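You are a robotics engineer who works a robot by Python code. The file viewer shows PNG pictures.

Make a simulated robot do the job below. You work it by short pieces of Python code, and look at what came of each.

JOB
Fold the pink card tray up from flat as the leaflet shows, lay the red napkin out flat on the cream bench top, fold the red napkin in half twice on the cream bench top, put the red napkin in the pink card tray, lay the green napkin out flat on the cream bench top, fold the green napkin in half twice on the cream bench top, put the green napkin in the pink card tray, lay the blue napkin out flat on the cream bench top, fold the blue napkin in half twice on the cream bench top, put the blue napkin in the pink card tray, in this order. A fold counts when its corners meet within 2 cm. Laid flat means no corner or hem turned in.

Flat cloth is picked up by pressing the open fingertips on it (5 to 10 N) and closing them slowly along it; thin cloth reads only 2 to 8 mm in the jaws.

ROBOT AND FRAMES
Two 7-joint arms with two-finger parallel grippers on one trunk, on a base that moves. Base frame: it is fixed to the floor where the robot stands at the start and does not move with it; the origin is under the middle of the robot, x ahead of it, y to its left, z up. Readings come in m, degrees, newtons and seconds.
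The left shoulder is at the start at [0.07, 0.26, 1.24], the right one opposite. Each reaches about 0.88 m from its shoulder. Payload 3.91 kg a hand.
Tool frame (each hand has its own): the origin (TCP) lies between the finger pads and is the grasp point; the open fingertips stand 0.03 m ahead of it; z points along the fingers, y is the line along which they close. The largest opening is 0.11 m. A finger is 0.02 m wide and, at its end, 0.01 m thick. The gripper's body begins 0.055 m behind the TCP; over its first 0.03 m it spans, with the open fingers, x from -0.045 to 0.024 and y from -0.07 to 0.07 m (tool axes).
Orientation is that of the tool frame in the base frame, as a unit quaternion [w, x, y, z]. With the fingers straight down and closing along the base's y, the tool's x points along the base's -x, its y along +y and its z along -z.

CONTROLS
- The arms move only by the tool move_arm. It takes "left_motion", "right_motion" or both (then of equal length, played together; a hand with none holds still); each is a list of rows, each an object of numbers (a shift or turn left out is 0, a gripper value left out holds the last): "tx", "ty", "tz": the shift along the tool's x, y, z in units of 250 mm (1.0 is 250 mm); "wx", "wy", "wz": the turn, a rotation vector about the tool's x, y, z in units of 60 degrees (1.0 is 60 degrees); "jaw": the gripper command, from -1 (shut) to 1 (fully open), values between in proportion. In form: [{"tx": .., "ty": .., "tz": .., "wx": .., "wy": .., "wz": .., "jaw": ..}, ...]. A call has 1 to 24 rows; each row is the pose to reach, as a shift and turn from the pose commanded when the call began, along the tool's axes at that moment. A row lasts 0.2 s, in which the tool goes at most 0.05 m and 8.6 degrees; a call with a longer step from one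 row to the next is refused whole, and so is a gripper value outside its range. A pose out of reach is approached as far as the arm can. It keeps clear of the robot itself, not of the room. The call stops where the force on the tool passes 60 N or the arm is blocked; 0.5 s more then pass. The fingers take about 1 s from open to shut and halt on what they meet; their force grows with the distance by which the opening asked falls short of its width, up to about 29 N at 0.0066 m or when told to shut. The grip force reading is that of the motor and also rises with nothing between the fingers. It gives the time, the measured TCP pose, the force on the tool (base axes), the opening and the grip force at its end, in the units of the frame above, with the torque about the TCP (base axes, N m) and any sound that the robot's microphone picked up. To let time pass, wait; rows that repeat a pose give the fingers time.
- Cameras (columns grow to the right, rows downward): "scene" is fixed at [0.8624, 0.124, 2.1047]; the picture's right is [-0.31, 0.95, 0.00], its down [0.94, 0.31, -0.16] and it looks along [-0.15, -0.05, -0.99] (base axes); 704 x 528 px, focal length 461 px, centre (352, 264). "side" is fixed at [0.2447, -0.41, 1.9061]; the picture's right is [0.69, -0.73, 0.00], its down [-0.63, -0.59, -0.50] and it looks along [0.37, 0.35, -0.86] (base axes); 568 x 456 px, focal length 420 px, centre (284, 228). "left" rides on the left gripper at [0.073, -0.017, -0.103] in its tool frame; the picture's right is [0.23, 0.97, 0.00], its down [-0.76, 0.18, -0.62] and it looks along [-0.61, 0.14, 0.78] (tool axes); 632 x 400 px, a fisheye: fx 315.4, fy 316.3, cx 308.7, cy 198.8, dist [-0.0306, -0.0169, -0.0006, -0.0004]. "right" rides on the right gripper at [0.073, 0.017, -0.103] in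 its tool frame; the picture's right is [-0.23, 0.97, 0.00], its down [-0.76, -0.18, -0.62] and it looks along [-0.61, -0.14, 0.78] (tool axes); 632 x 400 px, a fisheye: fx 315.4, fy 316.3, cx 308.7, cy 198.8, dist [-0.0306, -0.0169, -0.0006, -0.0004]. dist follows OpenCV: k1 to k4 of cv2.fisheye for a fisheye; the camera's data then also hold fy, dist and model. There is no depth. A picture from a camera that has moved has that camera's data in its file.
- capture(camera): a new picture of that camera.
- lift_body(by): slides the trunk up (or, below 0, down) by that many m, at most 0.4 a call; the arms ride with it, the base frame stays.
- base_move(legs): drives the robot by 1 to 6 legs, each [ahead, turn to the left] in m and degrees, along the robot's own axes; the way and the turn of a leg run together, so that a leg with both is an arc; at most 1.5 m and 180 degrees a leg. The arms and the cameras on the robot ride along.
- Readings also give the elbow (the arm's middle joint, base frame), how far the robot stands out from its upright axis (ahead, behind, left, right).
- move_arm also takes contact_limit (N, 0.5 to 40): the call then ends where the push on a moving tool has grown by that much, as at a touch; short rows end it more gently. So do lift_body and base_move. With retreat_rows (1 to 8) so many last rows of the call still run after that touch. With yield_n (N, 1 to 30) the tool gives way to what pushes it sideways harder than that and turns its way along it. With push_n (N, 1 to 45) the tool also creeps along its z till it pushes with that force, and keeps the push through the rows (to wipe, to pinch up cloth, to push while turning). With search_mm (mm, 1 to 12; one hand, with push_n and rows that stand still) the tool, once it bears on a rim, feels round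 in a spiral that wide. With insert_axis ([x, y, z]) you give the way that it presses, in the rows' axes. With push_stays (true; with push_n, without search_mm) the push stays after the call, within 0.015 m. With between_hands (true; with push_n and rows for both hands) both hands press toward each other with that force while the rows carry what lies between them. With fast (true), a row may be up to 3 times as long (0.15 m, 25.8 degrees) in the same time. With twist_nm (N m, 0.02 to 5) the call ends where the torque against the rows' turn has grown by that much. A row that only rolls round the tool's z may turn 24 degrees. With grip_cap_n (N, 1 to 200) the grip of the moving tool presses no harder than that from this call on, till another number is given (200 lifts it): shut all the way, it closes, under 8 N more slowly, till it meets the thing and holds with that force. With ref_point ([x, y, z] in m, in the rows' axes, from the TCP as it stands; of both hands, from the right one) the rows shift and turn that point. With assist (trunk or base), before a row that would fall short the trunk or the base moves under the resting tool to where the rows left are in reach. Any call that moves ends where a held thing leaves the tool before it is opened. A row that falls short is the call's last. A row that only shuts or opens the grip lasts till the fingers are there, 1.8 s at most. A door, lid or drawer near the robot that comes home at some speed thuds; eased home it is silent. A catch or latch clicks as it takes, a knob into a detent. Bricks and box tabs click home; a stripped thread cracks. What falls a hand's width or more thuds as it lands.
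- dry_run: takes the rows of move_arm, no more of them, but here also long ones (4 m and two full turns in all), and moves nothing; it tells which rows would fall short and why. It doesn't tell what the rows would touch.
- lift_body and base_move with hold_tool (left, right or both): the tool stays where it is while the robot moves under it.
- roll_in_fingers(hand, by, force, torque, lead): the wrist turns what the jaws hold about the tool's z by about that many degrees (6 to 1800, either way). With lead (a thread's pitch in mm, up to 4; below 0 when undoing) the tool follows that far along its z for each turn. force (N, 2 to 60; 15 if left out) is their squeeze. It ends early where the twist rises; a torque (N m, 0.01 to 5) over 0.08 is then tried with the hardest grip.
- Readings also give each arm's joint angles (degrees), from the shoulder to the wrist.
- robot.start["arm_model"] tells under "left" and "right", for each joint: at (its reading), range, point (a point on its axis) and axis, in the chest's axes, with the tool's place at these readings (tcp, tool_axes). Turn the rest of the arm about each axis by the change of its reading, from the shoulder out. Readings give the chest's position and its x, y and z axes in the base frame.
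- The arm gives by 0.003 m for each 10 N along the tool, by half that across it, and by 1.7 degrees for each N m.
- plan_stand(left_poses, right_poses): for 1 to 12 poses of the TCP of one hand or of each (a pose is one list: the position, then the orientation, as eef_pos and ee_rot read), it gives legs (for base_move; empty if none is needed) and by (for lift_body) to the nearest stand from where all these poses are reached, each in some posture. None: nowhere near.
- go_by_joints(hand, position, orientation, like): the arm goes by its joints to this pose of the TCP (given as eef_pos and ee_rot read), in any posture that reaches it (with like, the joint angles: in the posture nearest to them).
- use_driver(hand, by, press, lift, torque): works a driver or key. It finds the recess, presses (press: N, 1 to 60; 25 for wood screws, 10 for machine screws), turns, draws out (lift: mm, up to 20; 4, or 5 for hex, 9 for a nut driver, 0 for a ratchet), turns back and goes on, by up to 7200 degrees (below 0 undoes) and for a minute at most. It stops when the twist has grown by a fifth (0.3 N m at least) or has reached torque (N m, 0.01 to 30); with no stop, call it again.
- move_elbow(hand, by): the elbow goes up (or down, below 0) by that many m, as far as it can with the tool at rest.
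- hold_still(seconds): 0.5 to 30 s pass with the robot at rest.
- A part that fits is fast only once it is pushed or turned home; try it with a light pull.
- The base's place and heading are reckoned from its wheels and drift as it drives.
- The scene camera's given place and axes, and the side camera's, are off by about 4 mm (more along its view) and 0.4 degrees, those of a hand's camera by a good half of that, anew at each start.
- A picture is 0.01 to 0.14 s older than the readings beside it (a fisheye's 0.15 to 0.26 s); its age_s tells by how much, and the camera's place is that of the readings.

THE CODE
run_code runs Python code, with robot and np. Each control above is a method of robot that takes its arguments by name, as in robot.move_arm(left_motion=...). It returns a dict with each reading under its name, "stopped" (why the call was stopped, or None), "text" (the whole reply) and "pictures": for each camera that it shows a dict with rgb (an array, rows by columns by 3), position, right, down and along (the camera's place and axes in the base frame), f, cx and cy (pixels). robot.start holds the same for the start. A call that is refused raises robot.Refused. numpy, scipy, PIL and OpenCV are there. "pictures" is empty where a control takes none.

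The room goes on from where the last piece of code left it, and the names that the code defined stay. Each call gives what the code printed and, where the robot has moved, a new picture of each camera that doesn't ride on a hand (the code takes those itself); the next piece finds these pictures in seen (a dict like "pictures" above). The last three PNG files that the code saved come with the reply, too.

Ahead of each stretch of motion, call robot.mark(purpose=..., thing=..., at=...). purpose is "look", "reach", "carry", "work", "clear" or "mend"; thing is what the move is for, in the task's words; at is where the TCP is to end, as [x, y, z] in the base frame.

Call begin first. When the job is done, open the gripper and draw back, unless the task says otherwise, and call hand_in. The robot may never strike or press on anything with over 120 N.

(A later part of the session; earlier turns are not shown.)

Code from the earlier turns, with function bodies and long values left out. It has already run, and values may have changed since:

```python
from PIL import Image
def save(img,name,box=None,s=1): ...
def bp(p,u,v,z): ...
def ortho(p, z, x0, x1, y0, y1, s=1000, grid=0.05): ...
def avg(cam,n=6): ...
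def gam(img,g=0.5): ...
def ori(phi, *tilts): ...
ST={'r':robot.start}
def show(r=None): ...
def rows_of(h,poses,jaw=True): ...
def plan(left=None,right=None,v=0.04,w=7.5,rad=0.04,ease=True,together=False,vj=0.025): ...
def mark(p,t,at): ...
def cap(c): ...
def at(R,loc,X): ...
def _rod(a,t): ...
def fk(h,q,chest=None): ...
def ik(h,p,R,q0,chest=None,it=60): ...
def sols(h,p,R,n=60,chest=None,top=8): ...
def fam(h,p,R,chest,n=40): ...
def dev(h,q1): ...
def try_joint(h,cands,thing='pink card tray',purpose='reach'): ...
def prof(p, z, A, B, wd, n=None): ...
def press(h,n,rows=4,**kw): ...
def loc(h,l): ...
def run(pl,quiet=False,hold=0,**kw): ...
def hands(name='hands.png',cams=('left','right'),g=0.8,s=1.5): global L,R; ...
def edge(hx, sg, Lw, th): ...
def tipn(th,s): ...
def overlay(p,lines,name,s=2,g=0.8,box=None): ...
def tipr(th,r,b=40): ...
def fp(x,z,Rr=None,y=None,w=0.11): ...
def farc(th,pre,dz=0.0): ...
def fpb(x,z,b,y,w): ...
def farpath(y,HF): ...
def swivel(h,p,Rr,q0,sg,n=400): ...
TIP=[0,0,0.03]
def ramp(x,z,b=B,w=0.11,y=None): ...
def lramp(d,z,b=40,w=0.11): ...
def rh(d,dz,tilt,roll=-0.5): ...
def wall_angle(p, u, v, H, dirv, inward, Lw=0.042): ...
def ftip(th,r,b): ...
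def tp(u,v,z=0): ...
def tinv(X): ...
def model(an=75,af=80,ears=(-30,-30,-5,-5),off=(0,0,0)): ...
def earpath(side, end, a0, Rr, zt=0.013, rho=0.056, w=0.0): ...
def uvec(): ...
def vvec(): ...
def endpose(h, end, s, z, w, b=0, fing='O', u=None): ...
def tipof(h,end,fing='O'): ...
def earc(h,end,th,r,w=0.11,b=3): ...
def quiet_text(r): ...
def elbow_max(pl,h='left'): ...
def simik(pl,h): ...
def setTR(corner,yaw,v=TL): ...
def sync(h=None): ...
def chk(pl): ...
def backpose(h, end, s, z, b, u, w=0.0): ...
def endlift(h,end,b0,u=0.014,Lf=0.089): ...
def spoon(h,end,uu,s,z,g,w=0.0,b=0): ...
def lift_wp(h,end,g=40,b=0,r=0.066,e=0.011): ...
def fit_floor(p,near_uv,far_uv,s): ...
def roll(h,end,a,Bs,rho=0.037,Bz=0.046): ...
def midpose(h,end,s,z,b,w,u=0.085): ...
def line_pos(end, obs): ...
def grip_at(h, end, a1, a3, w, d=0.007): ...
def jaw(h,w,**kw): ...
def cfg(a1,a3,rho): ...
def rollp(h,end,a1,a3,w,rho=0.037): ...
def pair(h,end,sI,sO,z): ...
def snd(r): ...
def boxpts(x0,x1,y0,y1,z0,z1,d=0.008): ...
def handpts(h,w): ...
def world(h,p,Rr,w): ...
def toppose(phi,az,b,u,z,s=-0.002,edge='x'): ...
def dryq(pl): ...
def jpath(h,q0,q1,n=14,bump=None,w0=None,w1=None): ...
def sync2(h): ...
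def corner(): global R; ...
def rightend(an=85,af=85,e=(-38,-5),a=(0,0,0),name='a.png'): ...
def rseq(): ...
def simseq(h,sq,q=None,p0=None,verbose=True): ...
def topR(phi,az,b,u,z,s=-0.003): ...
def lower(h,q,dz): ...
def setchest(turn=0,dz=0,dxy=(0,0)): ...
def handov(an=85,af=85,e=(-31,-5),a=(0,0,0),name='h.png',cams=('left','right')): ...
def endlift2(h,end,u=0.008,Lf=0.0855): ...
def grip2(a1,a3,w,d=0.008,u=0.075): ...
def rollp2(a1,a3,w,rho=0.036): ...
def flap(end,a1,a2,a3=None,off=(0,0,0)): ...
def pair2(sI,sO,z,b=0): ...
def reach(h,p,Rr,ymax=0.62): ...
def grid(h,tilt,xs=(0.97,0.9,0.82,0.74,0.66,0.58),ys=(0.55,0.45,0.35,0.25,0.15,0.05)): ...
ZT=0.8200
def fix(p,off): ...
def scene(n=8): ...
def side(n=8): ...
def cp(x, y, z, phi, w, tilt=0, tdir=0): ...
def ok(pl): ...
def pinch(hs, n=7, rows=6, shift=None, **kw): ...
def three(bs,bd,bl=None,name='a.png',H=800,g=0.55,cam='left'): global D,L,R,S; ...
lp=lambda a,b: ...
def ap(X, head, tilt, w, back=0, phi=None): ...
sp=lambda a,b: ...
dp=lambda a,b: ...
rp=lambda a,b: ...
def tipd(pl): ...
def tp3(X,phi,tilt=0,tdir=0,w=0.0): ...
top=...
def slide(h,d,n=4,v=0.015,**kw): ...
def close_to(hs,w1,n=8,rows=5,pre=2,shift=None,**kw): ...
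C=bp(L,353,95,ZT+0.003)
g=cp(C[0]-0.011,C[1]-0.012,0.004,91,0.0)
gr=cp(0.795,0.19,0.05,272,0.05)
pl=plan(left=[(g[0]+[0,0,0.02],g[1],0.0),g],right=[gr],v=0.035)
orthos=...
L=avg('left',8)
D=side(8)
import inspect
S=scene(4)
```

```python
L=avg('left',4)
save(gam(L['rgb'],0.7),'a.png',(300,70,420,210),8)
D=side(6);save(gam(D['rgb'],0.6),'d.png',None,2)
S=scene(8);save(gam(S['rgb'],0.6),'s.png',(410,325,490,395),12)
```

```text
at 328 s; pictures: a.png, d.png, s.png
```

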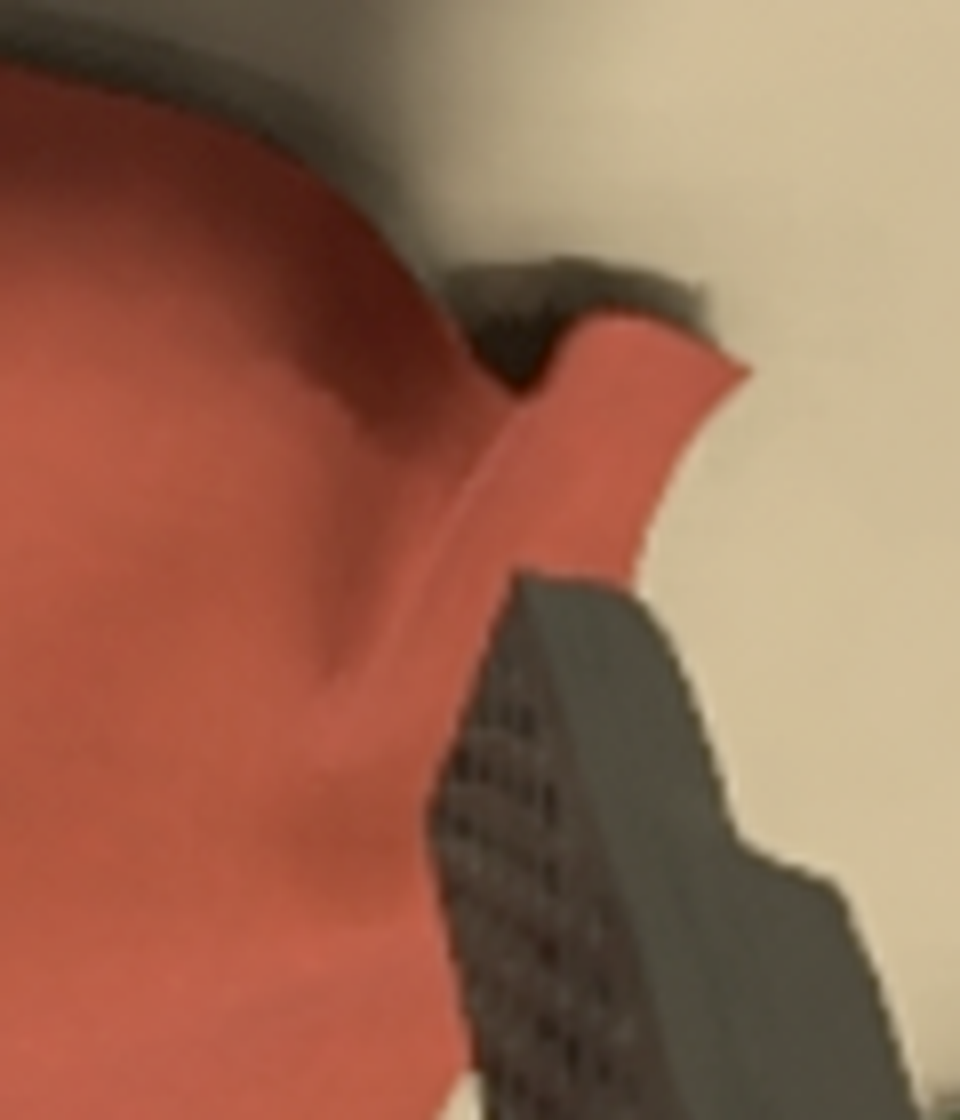

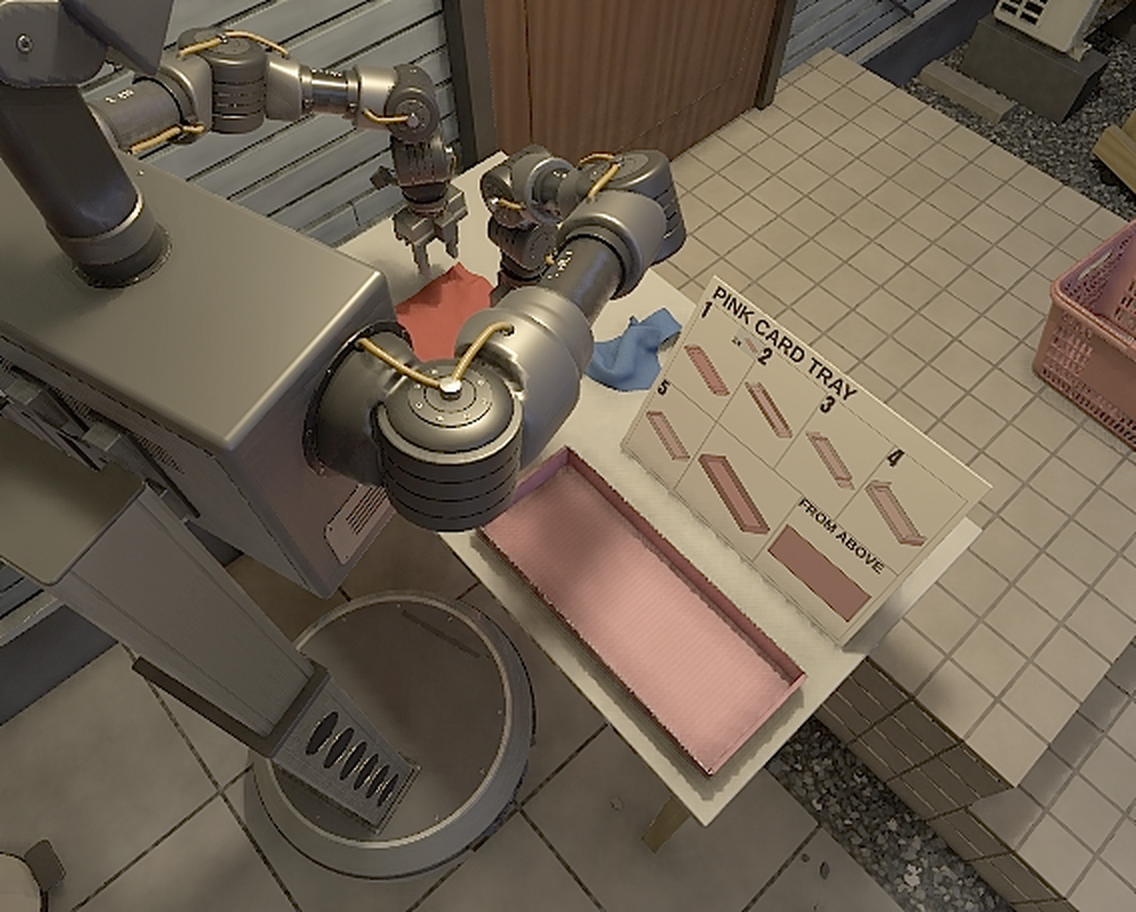

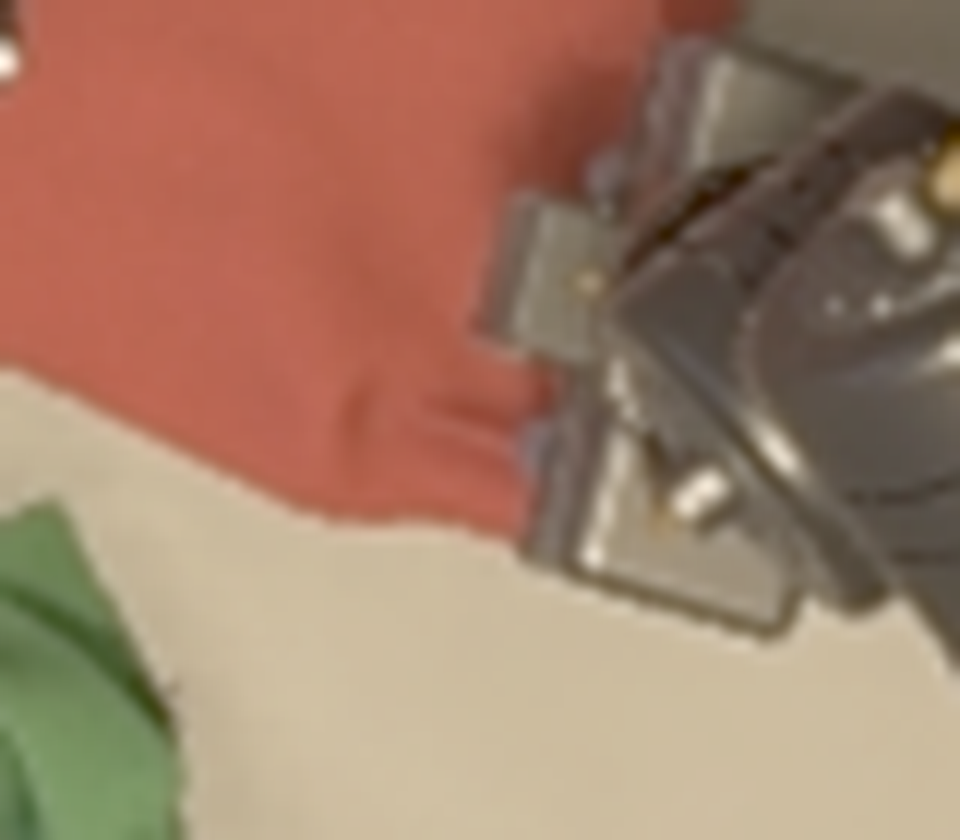

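```python
sync()
pl=plan(left=[cp(0.8235,0.404,0.028,90,0.026),cp(0.8235,0.404,0.004,90,0.026)],v=0.02,rad=0.015)
if ok(pl):
    mark('work','red napkin',pl['left'][-1][0])
    run(pl,quiet=True)
    close_to('left',0.056,n=6,rows=5,pre=4,shift={'left':[0.012,0.002,0]})
    show()
    hands('h.png',('left',))
```

```text
t 331.7 stopped None {}
left [0.8356 0.4071 0.852 ] z [ 0.001 -0.001 -1.   ] phi 90.1 F [-2.0, 0.0, 6.7] w 0.0561 g 0.1 
    q [67.8, 4.2, -101.9, 35.3, -64.3, -2.1, 19.5] el [0.6324, 0.4536, 1.2193]
right [0.7951 0.1892 0.901 ] z [ 0.003  0.003 -1.   ] phi -88.1 F [0.3, -0.2, -1.2] w 0.0498 g 0.0 
    q [78.7, -0.9, -117.1, 70.8, -60.8, -2.4, 85.2] el [0.7608, -0.0109, 1.2804]
at 332 s; pictures: scene, side, h.png
```

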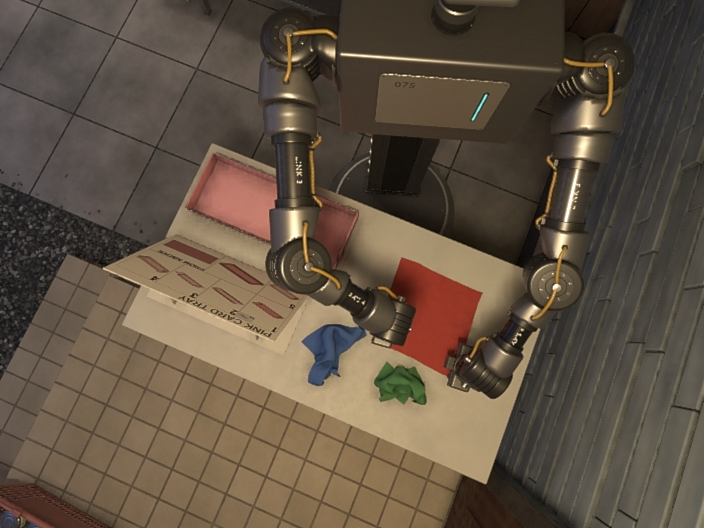

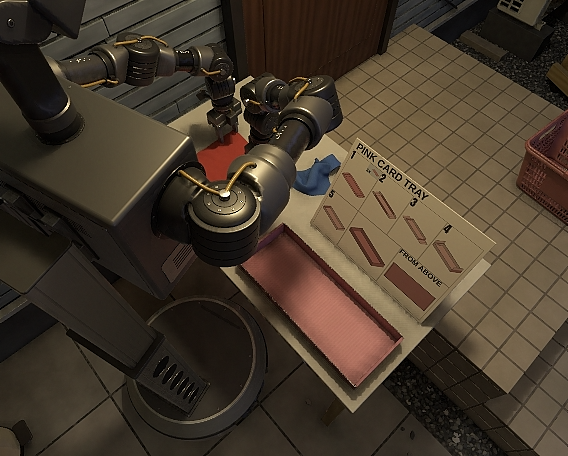

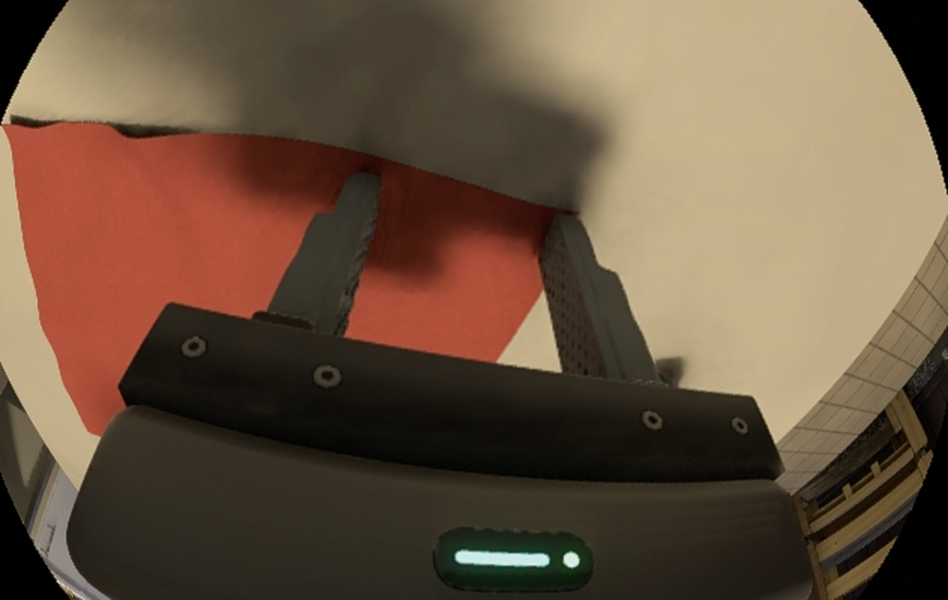

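```python
pl=plan(left=[cp(0.8355,0.407,0.012,90,0.056),cp(0.838,0.405,0.045,87,0.044)],v=0.025,rad=0.01)
if ok(pl):
    mark('clear','red napkin',pl['left'][-1][0])
    run(pl)
    hands('h.png')
    orthos('a.png',0.56,0.90,0.12,0.48,1800)
```

```text
t 332.9 stopped None {}
left [0.8372 0.4051 0.8935] z [ 0.  0. -1.] phi 87.1 F [0.0, -0.1, 0.4] w 0.0441 g 0.2 
    q [71.8, 8.4, -99.0, 46.8, -69.1, -5.3, 22.4] el [0.6358, 0.4843, 1.2457]
right [0.7962 0.1908 0.9003] z [ 0.001  0.004 -1.   ] phi -88.1 F [0.4, 0.6, -0.1] w 0.0498 g 0.0 
    q [78.7, -0.9, -117.1, 70.9, -60.9, -2.4, 85.2] el [0.7659, -0.0121, 1.2827]
at 333 s; pictures: scene, side, h.png, a.png
```

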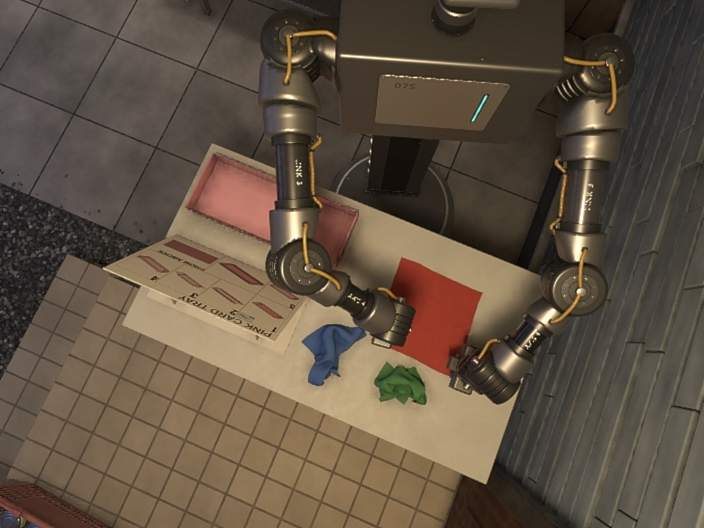

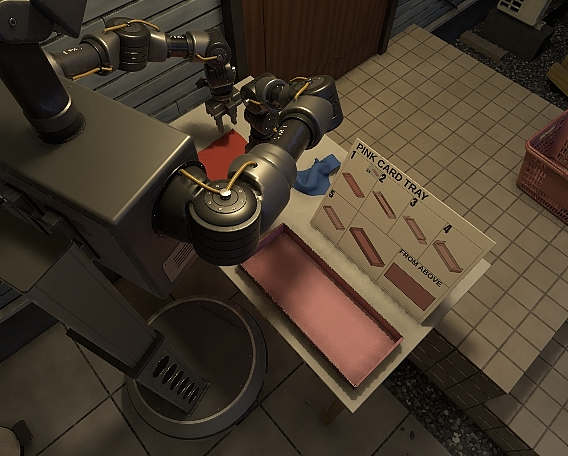

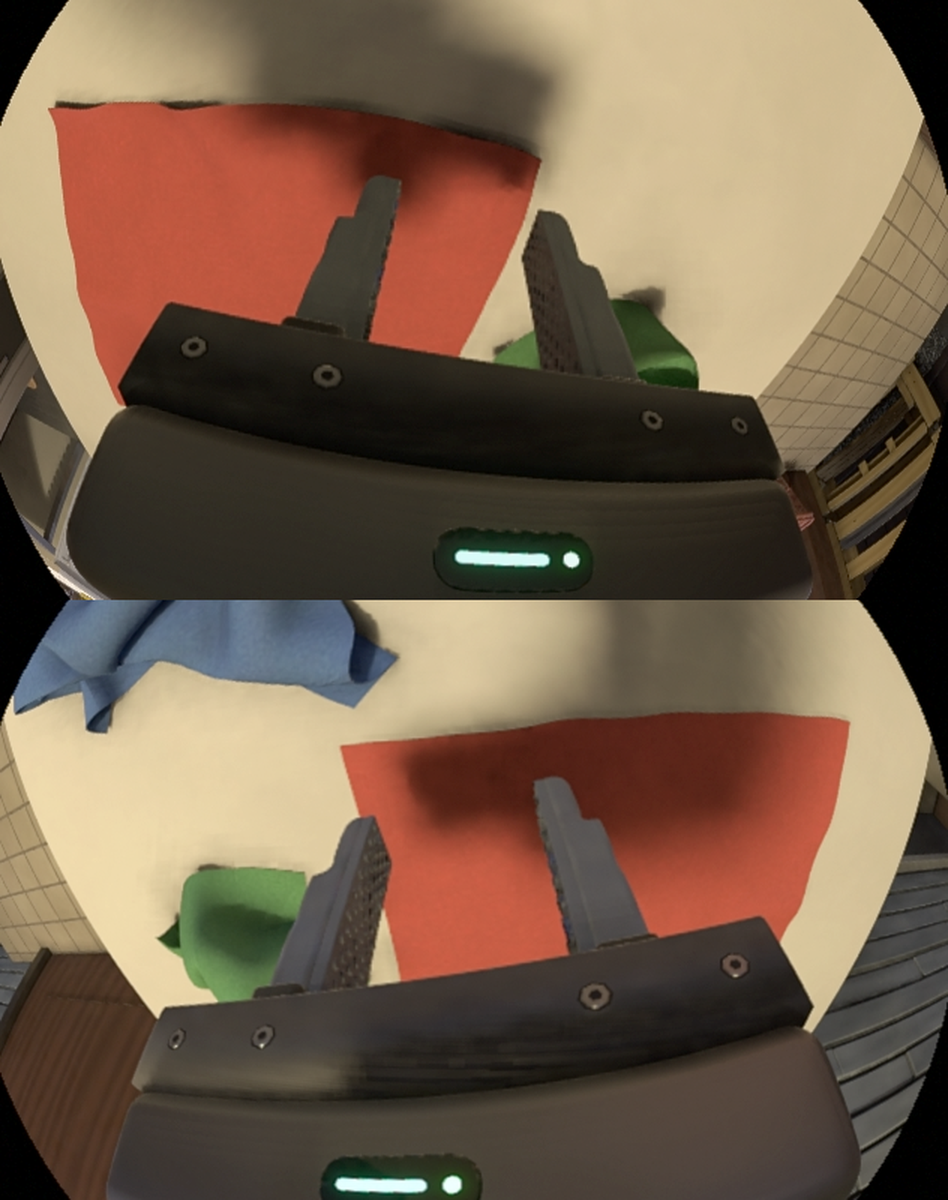

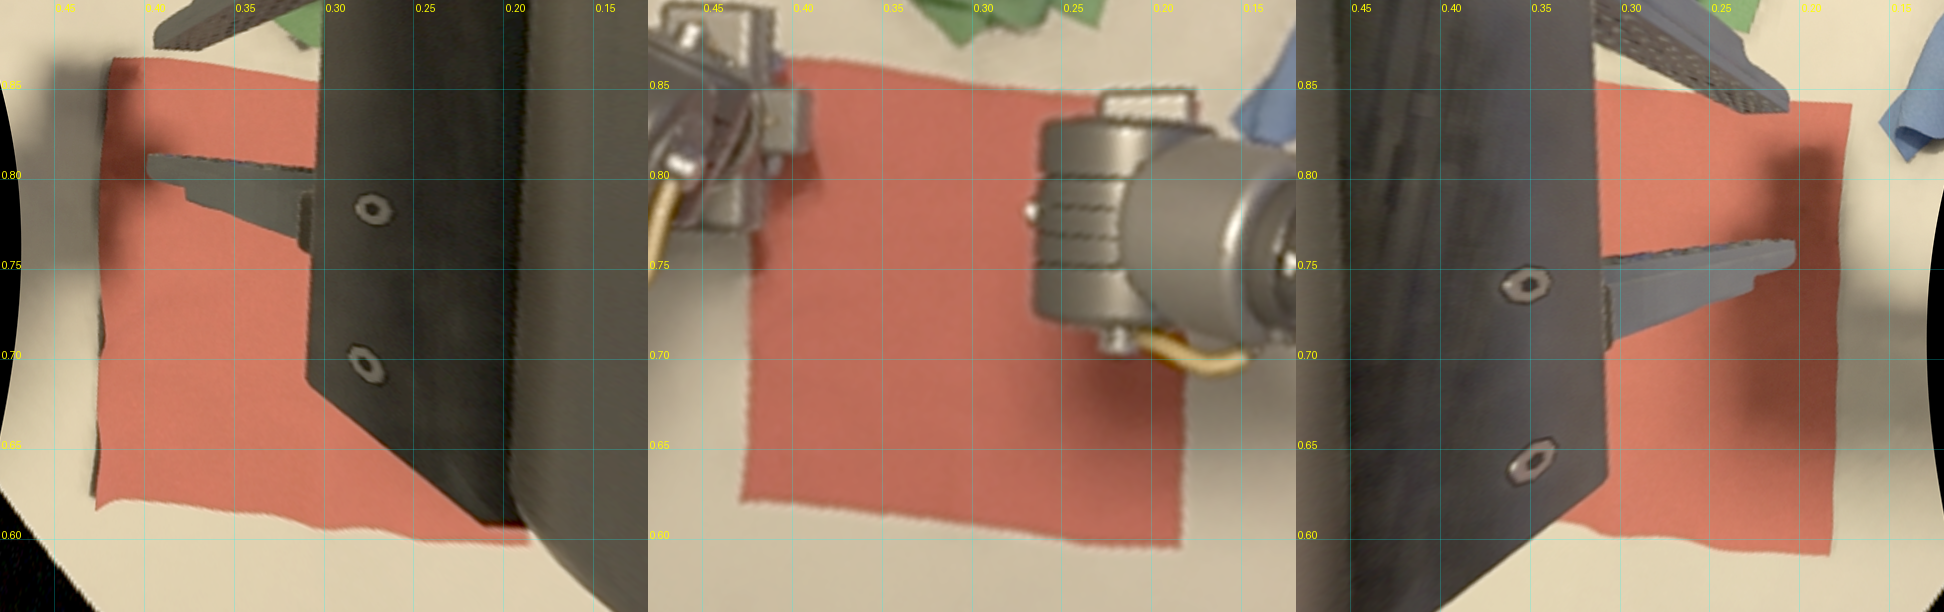

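```python
NL,NR,FR,FL=map(np.array,[(0.620,0.427),(0.593,0.184),(0.842,0.172),(0.867,0.418)])
mL=(NL+FL)/2;mR=(NR+FR)/2;e=(mL-mR)/np.linalg.norm(mL-mR)
gL=mL-0.013*e;gR=mR+0.013*e;print(gL,gR,np.linalg.norm(gL-gR))
def pair(c,z,yaw,d,tilt,w=0.0,phis=(90,270)):
    # both fingertips on a line through c, square to heading yaw; fingers lean toward heading yaw
    e=np.array([-np.sin(np.radians(yaw)),np.cos(np.radians(yaw))])
    a=np.array(c)+e*d/2;b=np.array(c)-e*d/2
    return tp3([a[0],a[1],ZT+z],phis[0]+yaw,tilt,yaw,w),tp3([b[0],b[1],ZT+z],phis[1]+yaw,tilt,yaw,w)
d0=np.linalg.norm(gL-gR)
wp=[pair((0.733,0.298),0.05,-5,d0,0),pair((0.755,0.255),0.125,-5,d0,15),pair((0.73,0.25),0.10,-5,d0,25),pair((0.685,0.252),0.055,-5,d0,35),pair((0.64,0.255),0.018,-5,d0,42)]
pl=plan(left=[cp(*gL,0.004,86,0.052)]+[a for a,b in wp],right=[cp(*gR,0.004,266,0.052)]+[b for a,b in wp],together=True)
print(dryq(pl));print(simik(pl,'left'));print(simik(pl,'right'))
```

```text
[0.7421 0.4096] [0.7189 0.1909] 0.21987852691929
right hand would fall short: row 11, 12, 13 (row 11: joint 2, 5 at its end (1 is at the shoulder); short by 0.027 m and 4.0 degrees; another posture of the arm reaches the last pose; with assist the robot looks for a place from which the rows are in reach)
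(array([0.5 , 0.53, 0.56, 0.56, 0.57, 0.58, 0.59, 0.6 , 0.61, 0.63, 0.65, 0.64, 0.63]), array([  47.,   38., -123.,  114.,   42.,  -60.,  -28.]))
(array([-0.01, -0.01, -0.01, -0.01, -0.02, -0.03, -0.03, -0.01,  0.04,  0.1 ,  0.1 ,  0.1 ,  0.1 ]), array([  62.,  -23., -147.,   96.,  -84.,  -40.,  172.]))
at 333 s; pictures: scene, side
```

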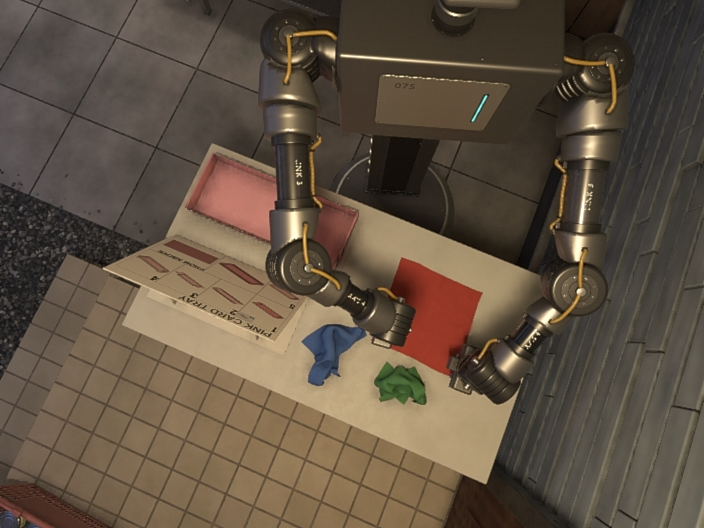

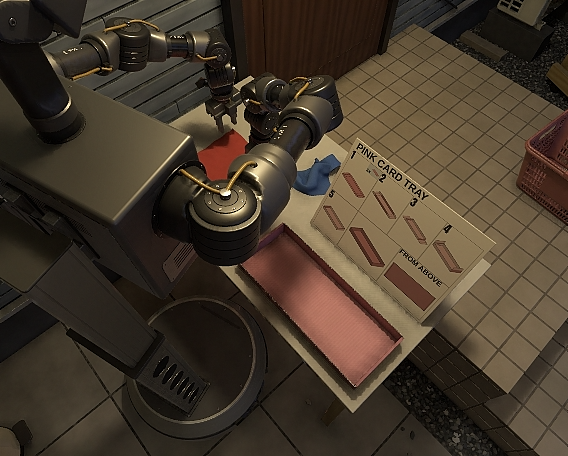

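```python
def foldpath(c0,ce,T,d0,yaw=-5):
    xe,ye=ce;u=np.array([np.cos(np.radians(yaw)),np.sin(np.radians(yaw))]);ce=np.array(ce)
    return [pair(np.array(c0)+[0.006,0],0.05,yaw,d0,0),pair(ce+0.115*u,0.125,yaw,d0,T*0.4),pair(ce+0.09*u,0.10,yaw,d0,T*0.6),pair(ce+0.045*u,0.055,yaw,d0,T*0.85),pair(ce,0.018,yaw,d0,T)]
for xe in (0.68,0.70,0.72):
  for ye in (0.255,0.285):
    for T in (30,40):
        wp=foldpath((gL+gR)/2,(xe,ye),T,d0)
        ret=[(a[0]-0.045*a[1].apply([0,0,1])+[0,0,0.005],a[1],0.025) for a in wp[-1]]
        pl=plan(left=[cp(*gL,0.004,86,0.052)]+[a for a,b in wp]+[ret[0]],right=[cp(*gR,0.004,266,0.052)]+[b for a,b in wp]+[ret[1]],together=True)
        print(xe,ye,T,dryq(pl)[:110],simik(pl,'left')[0].max())
```

```text
0.68 0.255 30 every row is in reach 0.64
0.68 0.255 40 right hand would fall short: row 12, 13, 14 (row 12: joint 2, 5 at its end (1 is at the shoulder); short by 0. 0.65
0.68 0.285 30 right hand would fall short: row 13 (row 13: joint 2, 5 at its end (1 is at the shoulder); short by 0.012 m an 0.66
0.68 0.285 40 right hand would fall short: row 12, 13, 14 (row 12: joint 2, 5 at its end (1 is at the shoulder); short by 0. 0.67
0.7 0.255 30 every row is in reach 0.63
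0.7 0.255 40 right hand would fall short: row 12, 13, 14 (row 12: joint 2, 5 at its end (1 is at the shoulder); short by 0. 0.65
0.7 0.285 30 every row is in reach 0.66
0.7 0.285 40 right hand would fall short: row 12, 13, 14 (row 12: joint 2, 5 at its end (1 is at the shoulder); short by 0. 0.67
0.72 0.255 30 every row is in reach 0.63
0.72 0.255 40 right hand would fall short: row 14, 15 (row 14: joint 2, 5 at its end (1 is at the shoulder); short by 0.027  0.65
0.72 0.285 30 every row is in reach 0.65
0.72 0.285 40 right hand would fall short: row 13, 14 (row 13: joint 2, 5 at its end (1 is at the shoulder); short by 0.029  0.67
at 333 s; pictures: scene, side
```

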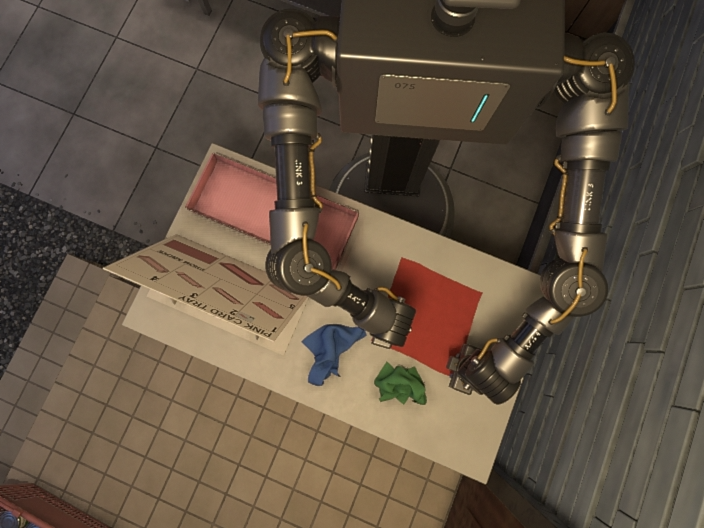

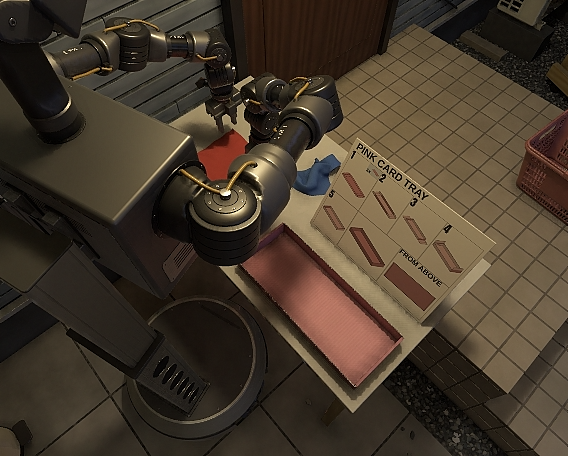

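```python
def foldpath(c0,ce,T,d0,yaw=-5,sg=1):
    # sg=1: lay down toward the robot, sg=-1: away from it
    u=sg*np.array([np.cos(np.radians(yaw)),np.sin(np.radians(yaw))]);ce=np.array(ce);T=T*sg
    return [pair(np.array(c0)+0.006*u,0.05,yaw,d0,0),pair(ce+0.115*u,0.125,yaw,d0,T*0.4),pair(ce+0.09*u,0.10,yaw,d0,T*0.6),pair(ce+0.045*u,0.055,yaw,d0,T*0.85),pair(ce,0.018,yaw,d0,T)]
for sg,xe,ye,T in [(1,0.69,0.25,20),(1,0.69,0.25,25),(1,0.68,0.24,25),(-1,0.66,0.26,20),(-1,0.68,0.26,20),(-1,0.70,0.26,20),(-1,0.68,0.26,28),(-1,0.72,0.27,15)]:
        wp=foldpath((gL+gR)/2,(xe,ye),T,d0,sg=sg)
        ret=[(a[0]-0.045*a[1].apply([0,0,1])+[-0.015*sg,0,0.0],a[1],0.025) for a in wp[-1]]
        pl=plan(left=[cp(*gL,0.004,86,0.052)]+[a for a,b in wp]+[ret[0]],right=[cp(*gR,0.004,266,0.052)]+[b for a,b in wp]+[ret[1]],together=True)
        print(sg,xe,ye,T,dryq(pl)[:110],simik(pl,'left')[0].max())
```

```text
1 0.69 0.25 20 every row is in reach 0.61
1 0.69 0.25 25 every row is in reach 0.62
1 0.68 0.24 25 every row is in reach 0.61
-1 0.66 0.26 20 every row is in reach 0.61
-1 0.68 0.26 20 every row is in reach 0.6
-1 0.7 0.26 20 every row is in reach 0.6
-1 0.68 0.26 28 every row is in reach 0.6
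-1 0.72 0.27 15 every row is in reach 0.6
at 333 s; pictures: scene, side
```

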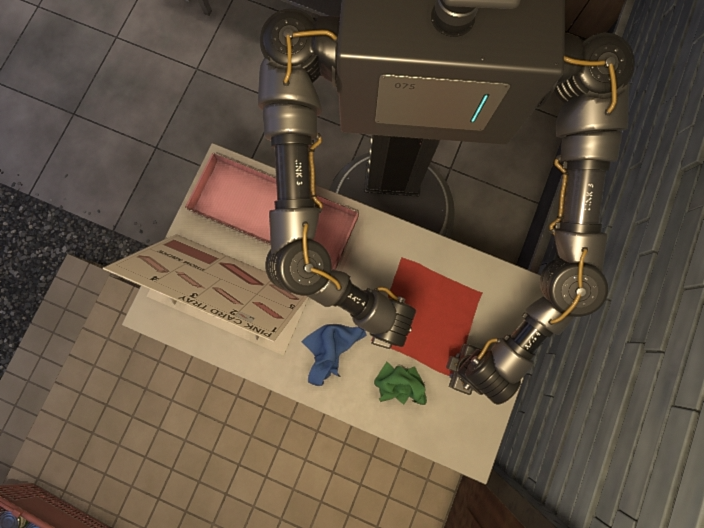

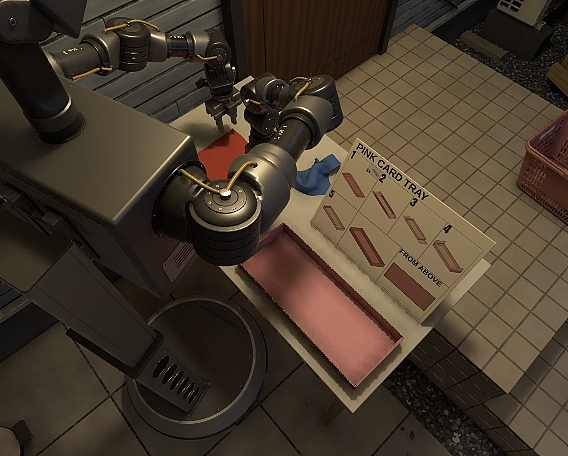

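```python
for sg,xe,ye,T in [(1,0.63,0.255,18),(1,0.64,0.25,22),(1,0.66,0.245,22)]:
        wp=foldpath((gL+gR)/2,(xe,ye),T,d0,sg=sg)
        ret=[(a[0]-0.045*a[1].apply([0,0,1])+[-0.015*sg,0,0.0],a[1],0.025) for a in wp[-1]]
        pl=plan(left=[cp(*gL,0.004,86,0.052)]+[a for a,b in wp]+[ret[0]],right=[cp(*gR,0.004,266,0.052)]+[b for a,b in wp]+[ret[1]],together=True)
        print(sg,xe,ye,T,dryq(pl)[:110],simik(pl,'left')[0].max())
sync()
pl=plan(left=[cp(*gL,0.035,86,0.052),cp(*gL,0.004,86,0.052)],right=[cp(*gR,0.035,266,0.052),cp(*gR,0.004,266,0.052)],v=0.025,rad=0.025,together=True)
if ok(pl):
    mark('reach','red napkin',pl['right'][-1][0])
    run(pl,quiet=True)
    mark('work','red napkin',pl['right'][-1][0])
    pinch(['left','right'],n=7,rows=7)
    show()
    hands('h.png')
    top('a.png',0.56,0.90,0.12,0.48,2200)
```

```text
1 0.63 0.255 18 every row is in reach 0.62
1 0.64 0.25 22 every row is in reach 0.62
1 0.66 0.245 22 every row is in reach 0.61
t 339.9 stopped None {}
left [0.7429 0.408  0.8523] z [ 0.004 -0.002 -1.   ] phi 86.0 F [-0.5, -1.7, 6.6] w 0.0022 g 9.8 
    q [64.2, 21.1, -96.7, 73.3, -67.1, -18.3, 32.5] el [0.5837, 0.5563, 1.206]
right [0.7195 0.1904 0.8518] z [ 0.     0.003 -1.   ] phi -93.7 F [0.4, 0.2, 7.3] w 0.0021 g 27.7 
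    q [71.2, -1.8, -117.2, 77.7, -60.2, -13.0, 97.9] el [0.7487, -0.0105, 1.2359]
at 340 s; pictures: scene, side, h.png, a.png
```

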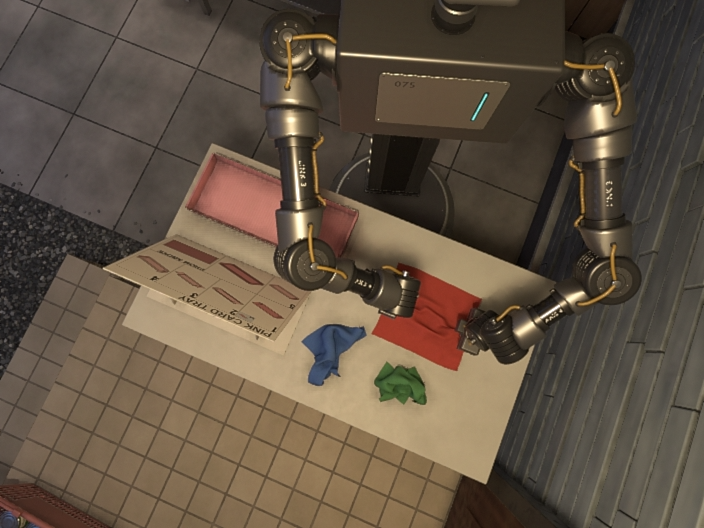

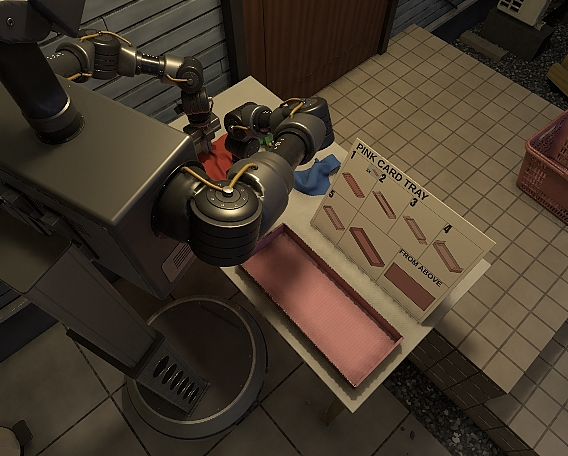

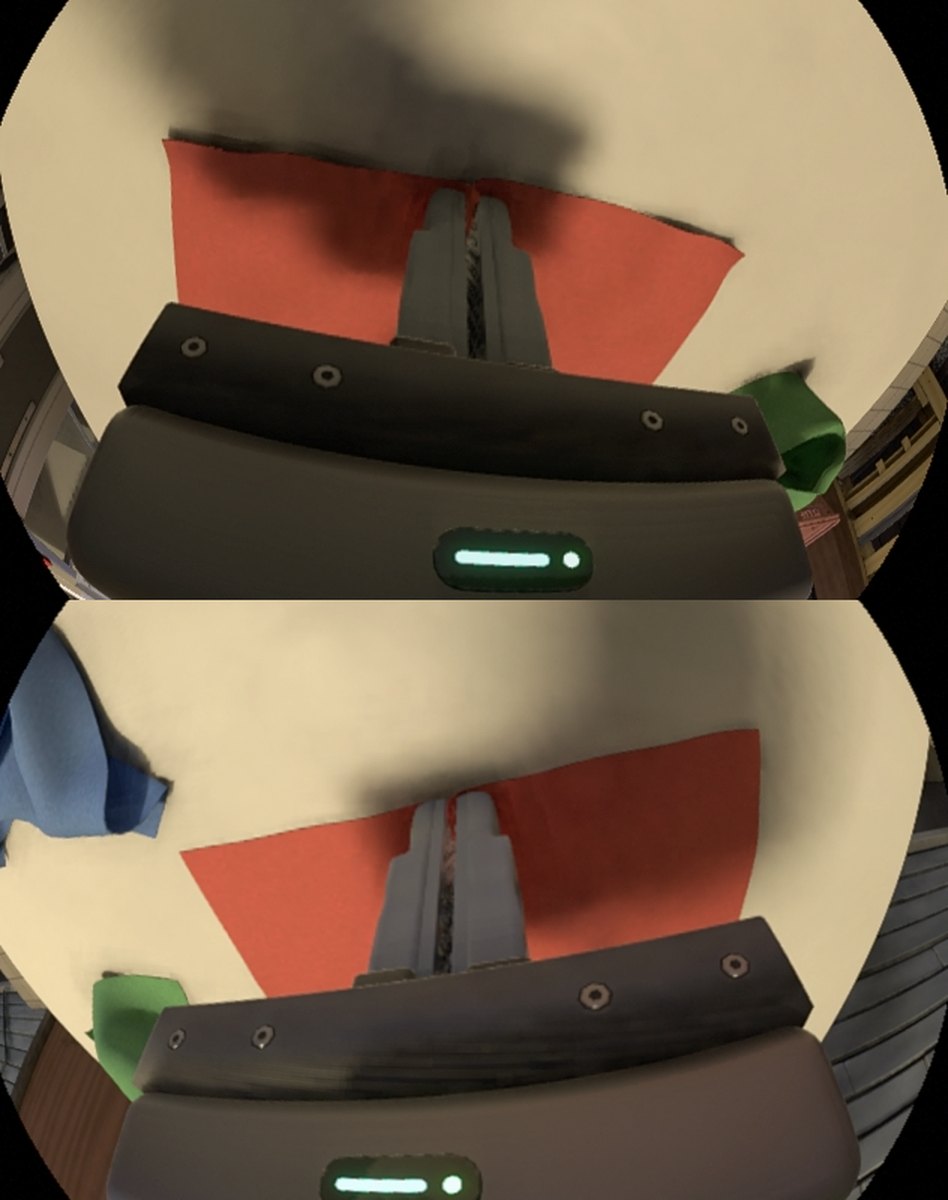

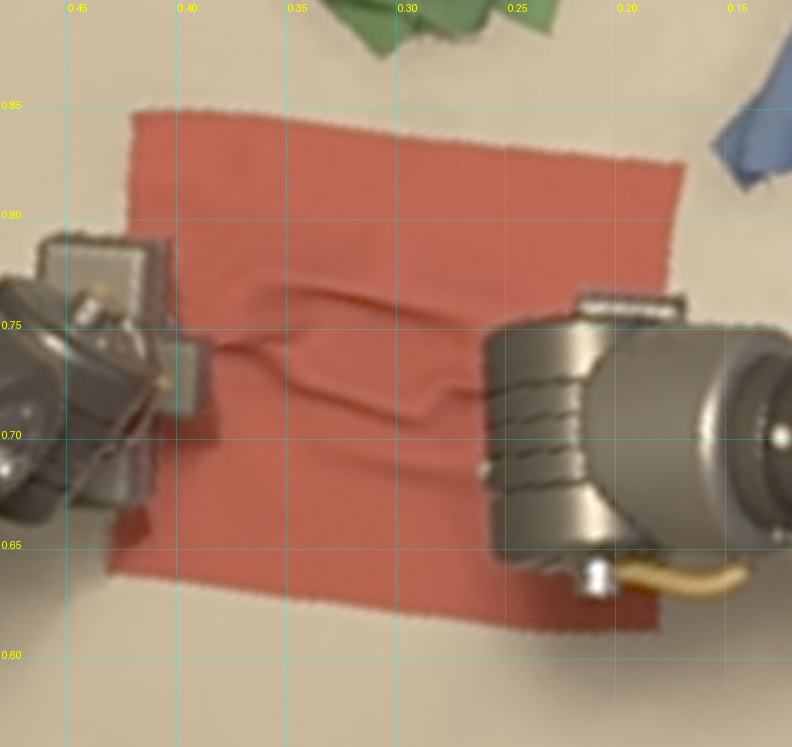

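```python
tl=loc('left',TIP);tr=loc('right',TIP);d0=np.linalg.norm(tl-tr);print(tl,tr,d0)
wp=foldpath(((tl+tr)/2)[:2],(0.64,0.25),22,d0+0.002,sg=1)
wp[1]=pair((0.752,0.245),0.132,-5,d0+0.002,9)
pl=plan(left=[a for a,b in wp[:2]],right=[b for a,b in wp[:2]],together=True,v=0.022,rad=0.03)
print(tipd(pl))
if ok(pl):
    mark('work','red napkin',pl['right'][-1][0])
    run(pl)
    hands('h.png')
    three((370,260,500,390),(150,80,290,200),None,'a.png',800)
```

```text
[0.743  0.408  0.8223] [0.7195 0.1905 0.8218] 0.2187374845931664
[0.219, 0.22, 0.22, 0.221, 0.221, 0.221, 0.221, 0.221, 0.221]
t 342.2 stopped None {}
left [0.7591 0.3575 0.9786] z [ 0.15  -0.014 -0.989] phi 85.0 F [0.2, 0.4, 0.2] w 0.0021 g 12.4 
    q [80.3, 20.7, -101.7, 96.6, -71.0, -17.9, 55.7] el [0.6147, 0.5605, 1.3038]
right [0.737  0.1373 0.9803] z [ 0.153 -0.019 -0.988] phi -95.0 F [0.0, -0.4, 0.2] w 0.0021 g 27.3 
    q [87.7, 5.8, -115.0, 106.2, -70.7, -16.7, 118.5] el [0.7812, -0.0525, 1.3443]
x0 0 x0 800
at 343 s; pictures: scene, side, h.png, a.png
```

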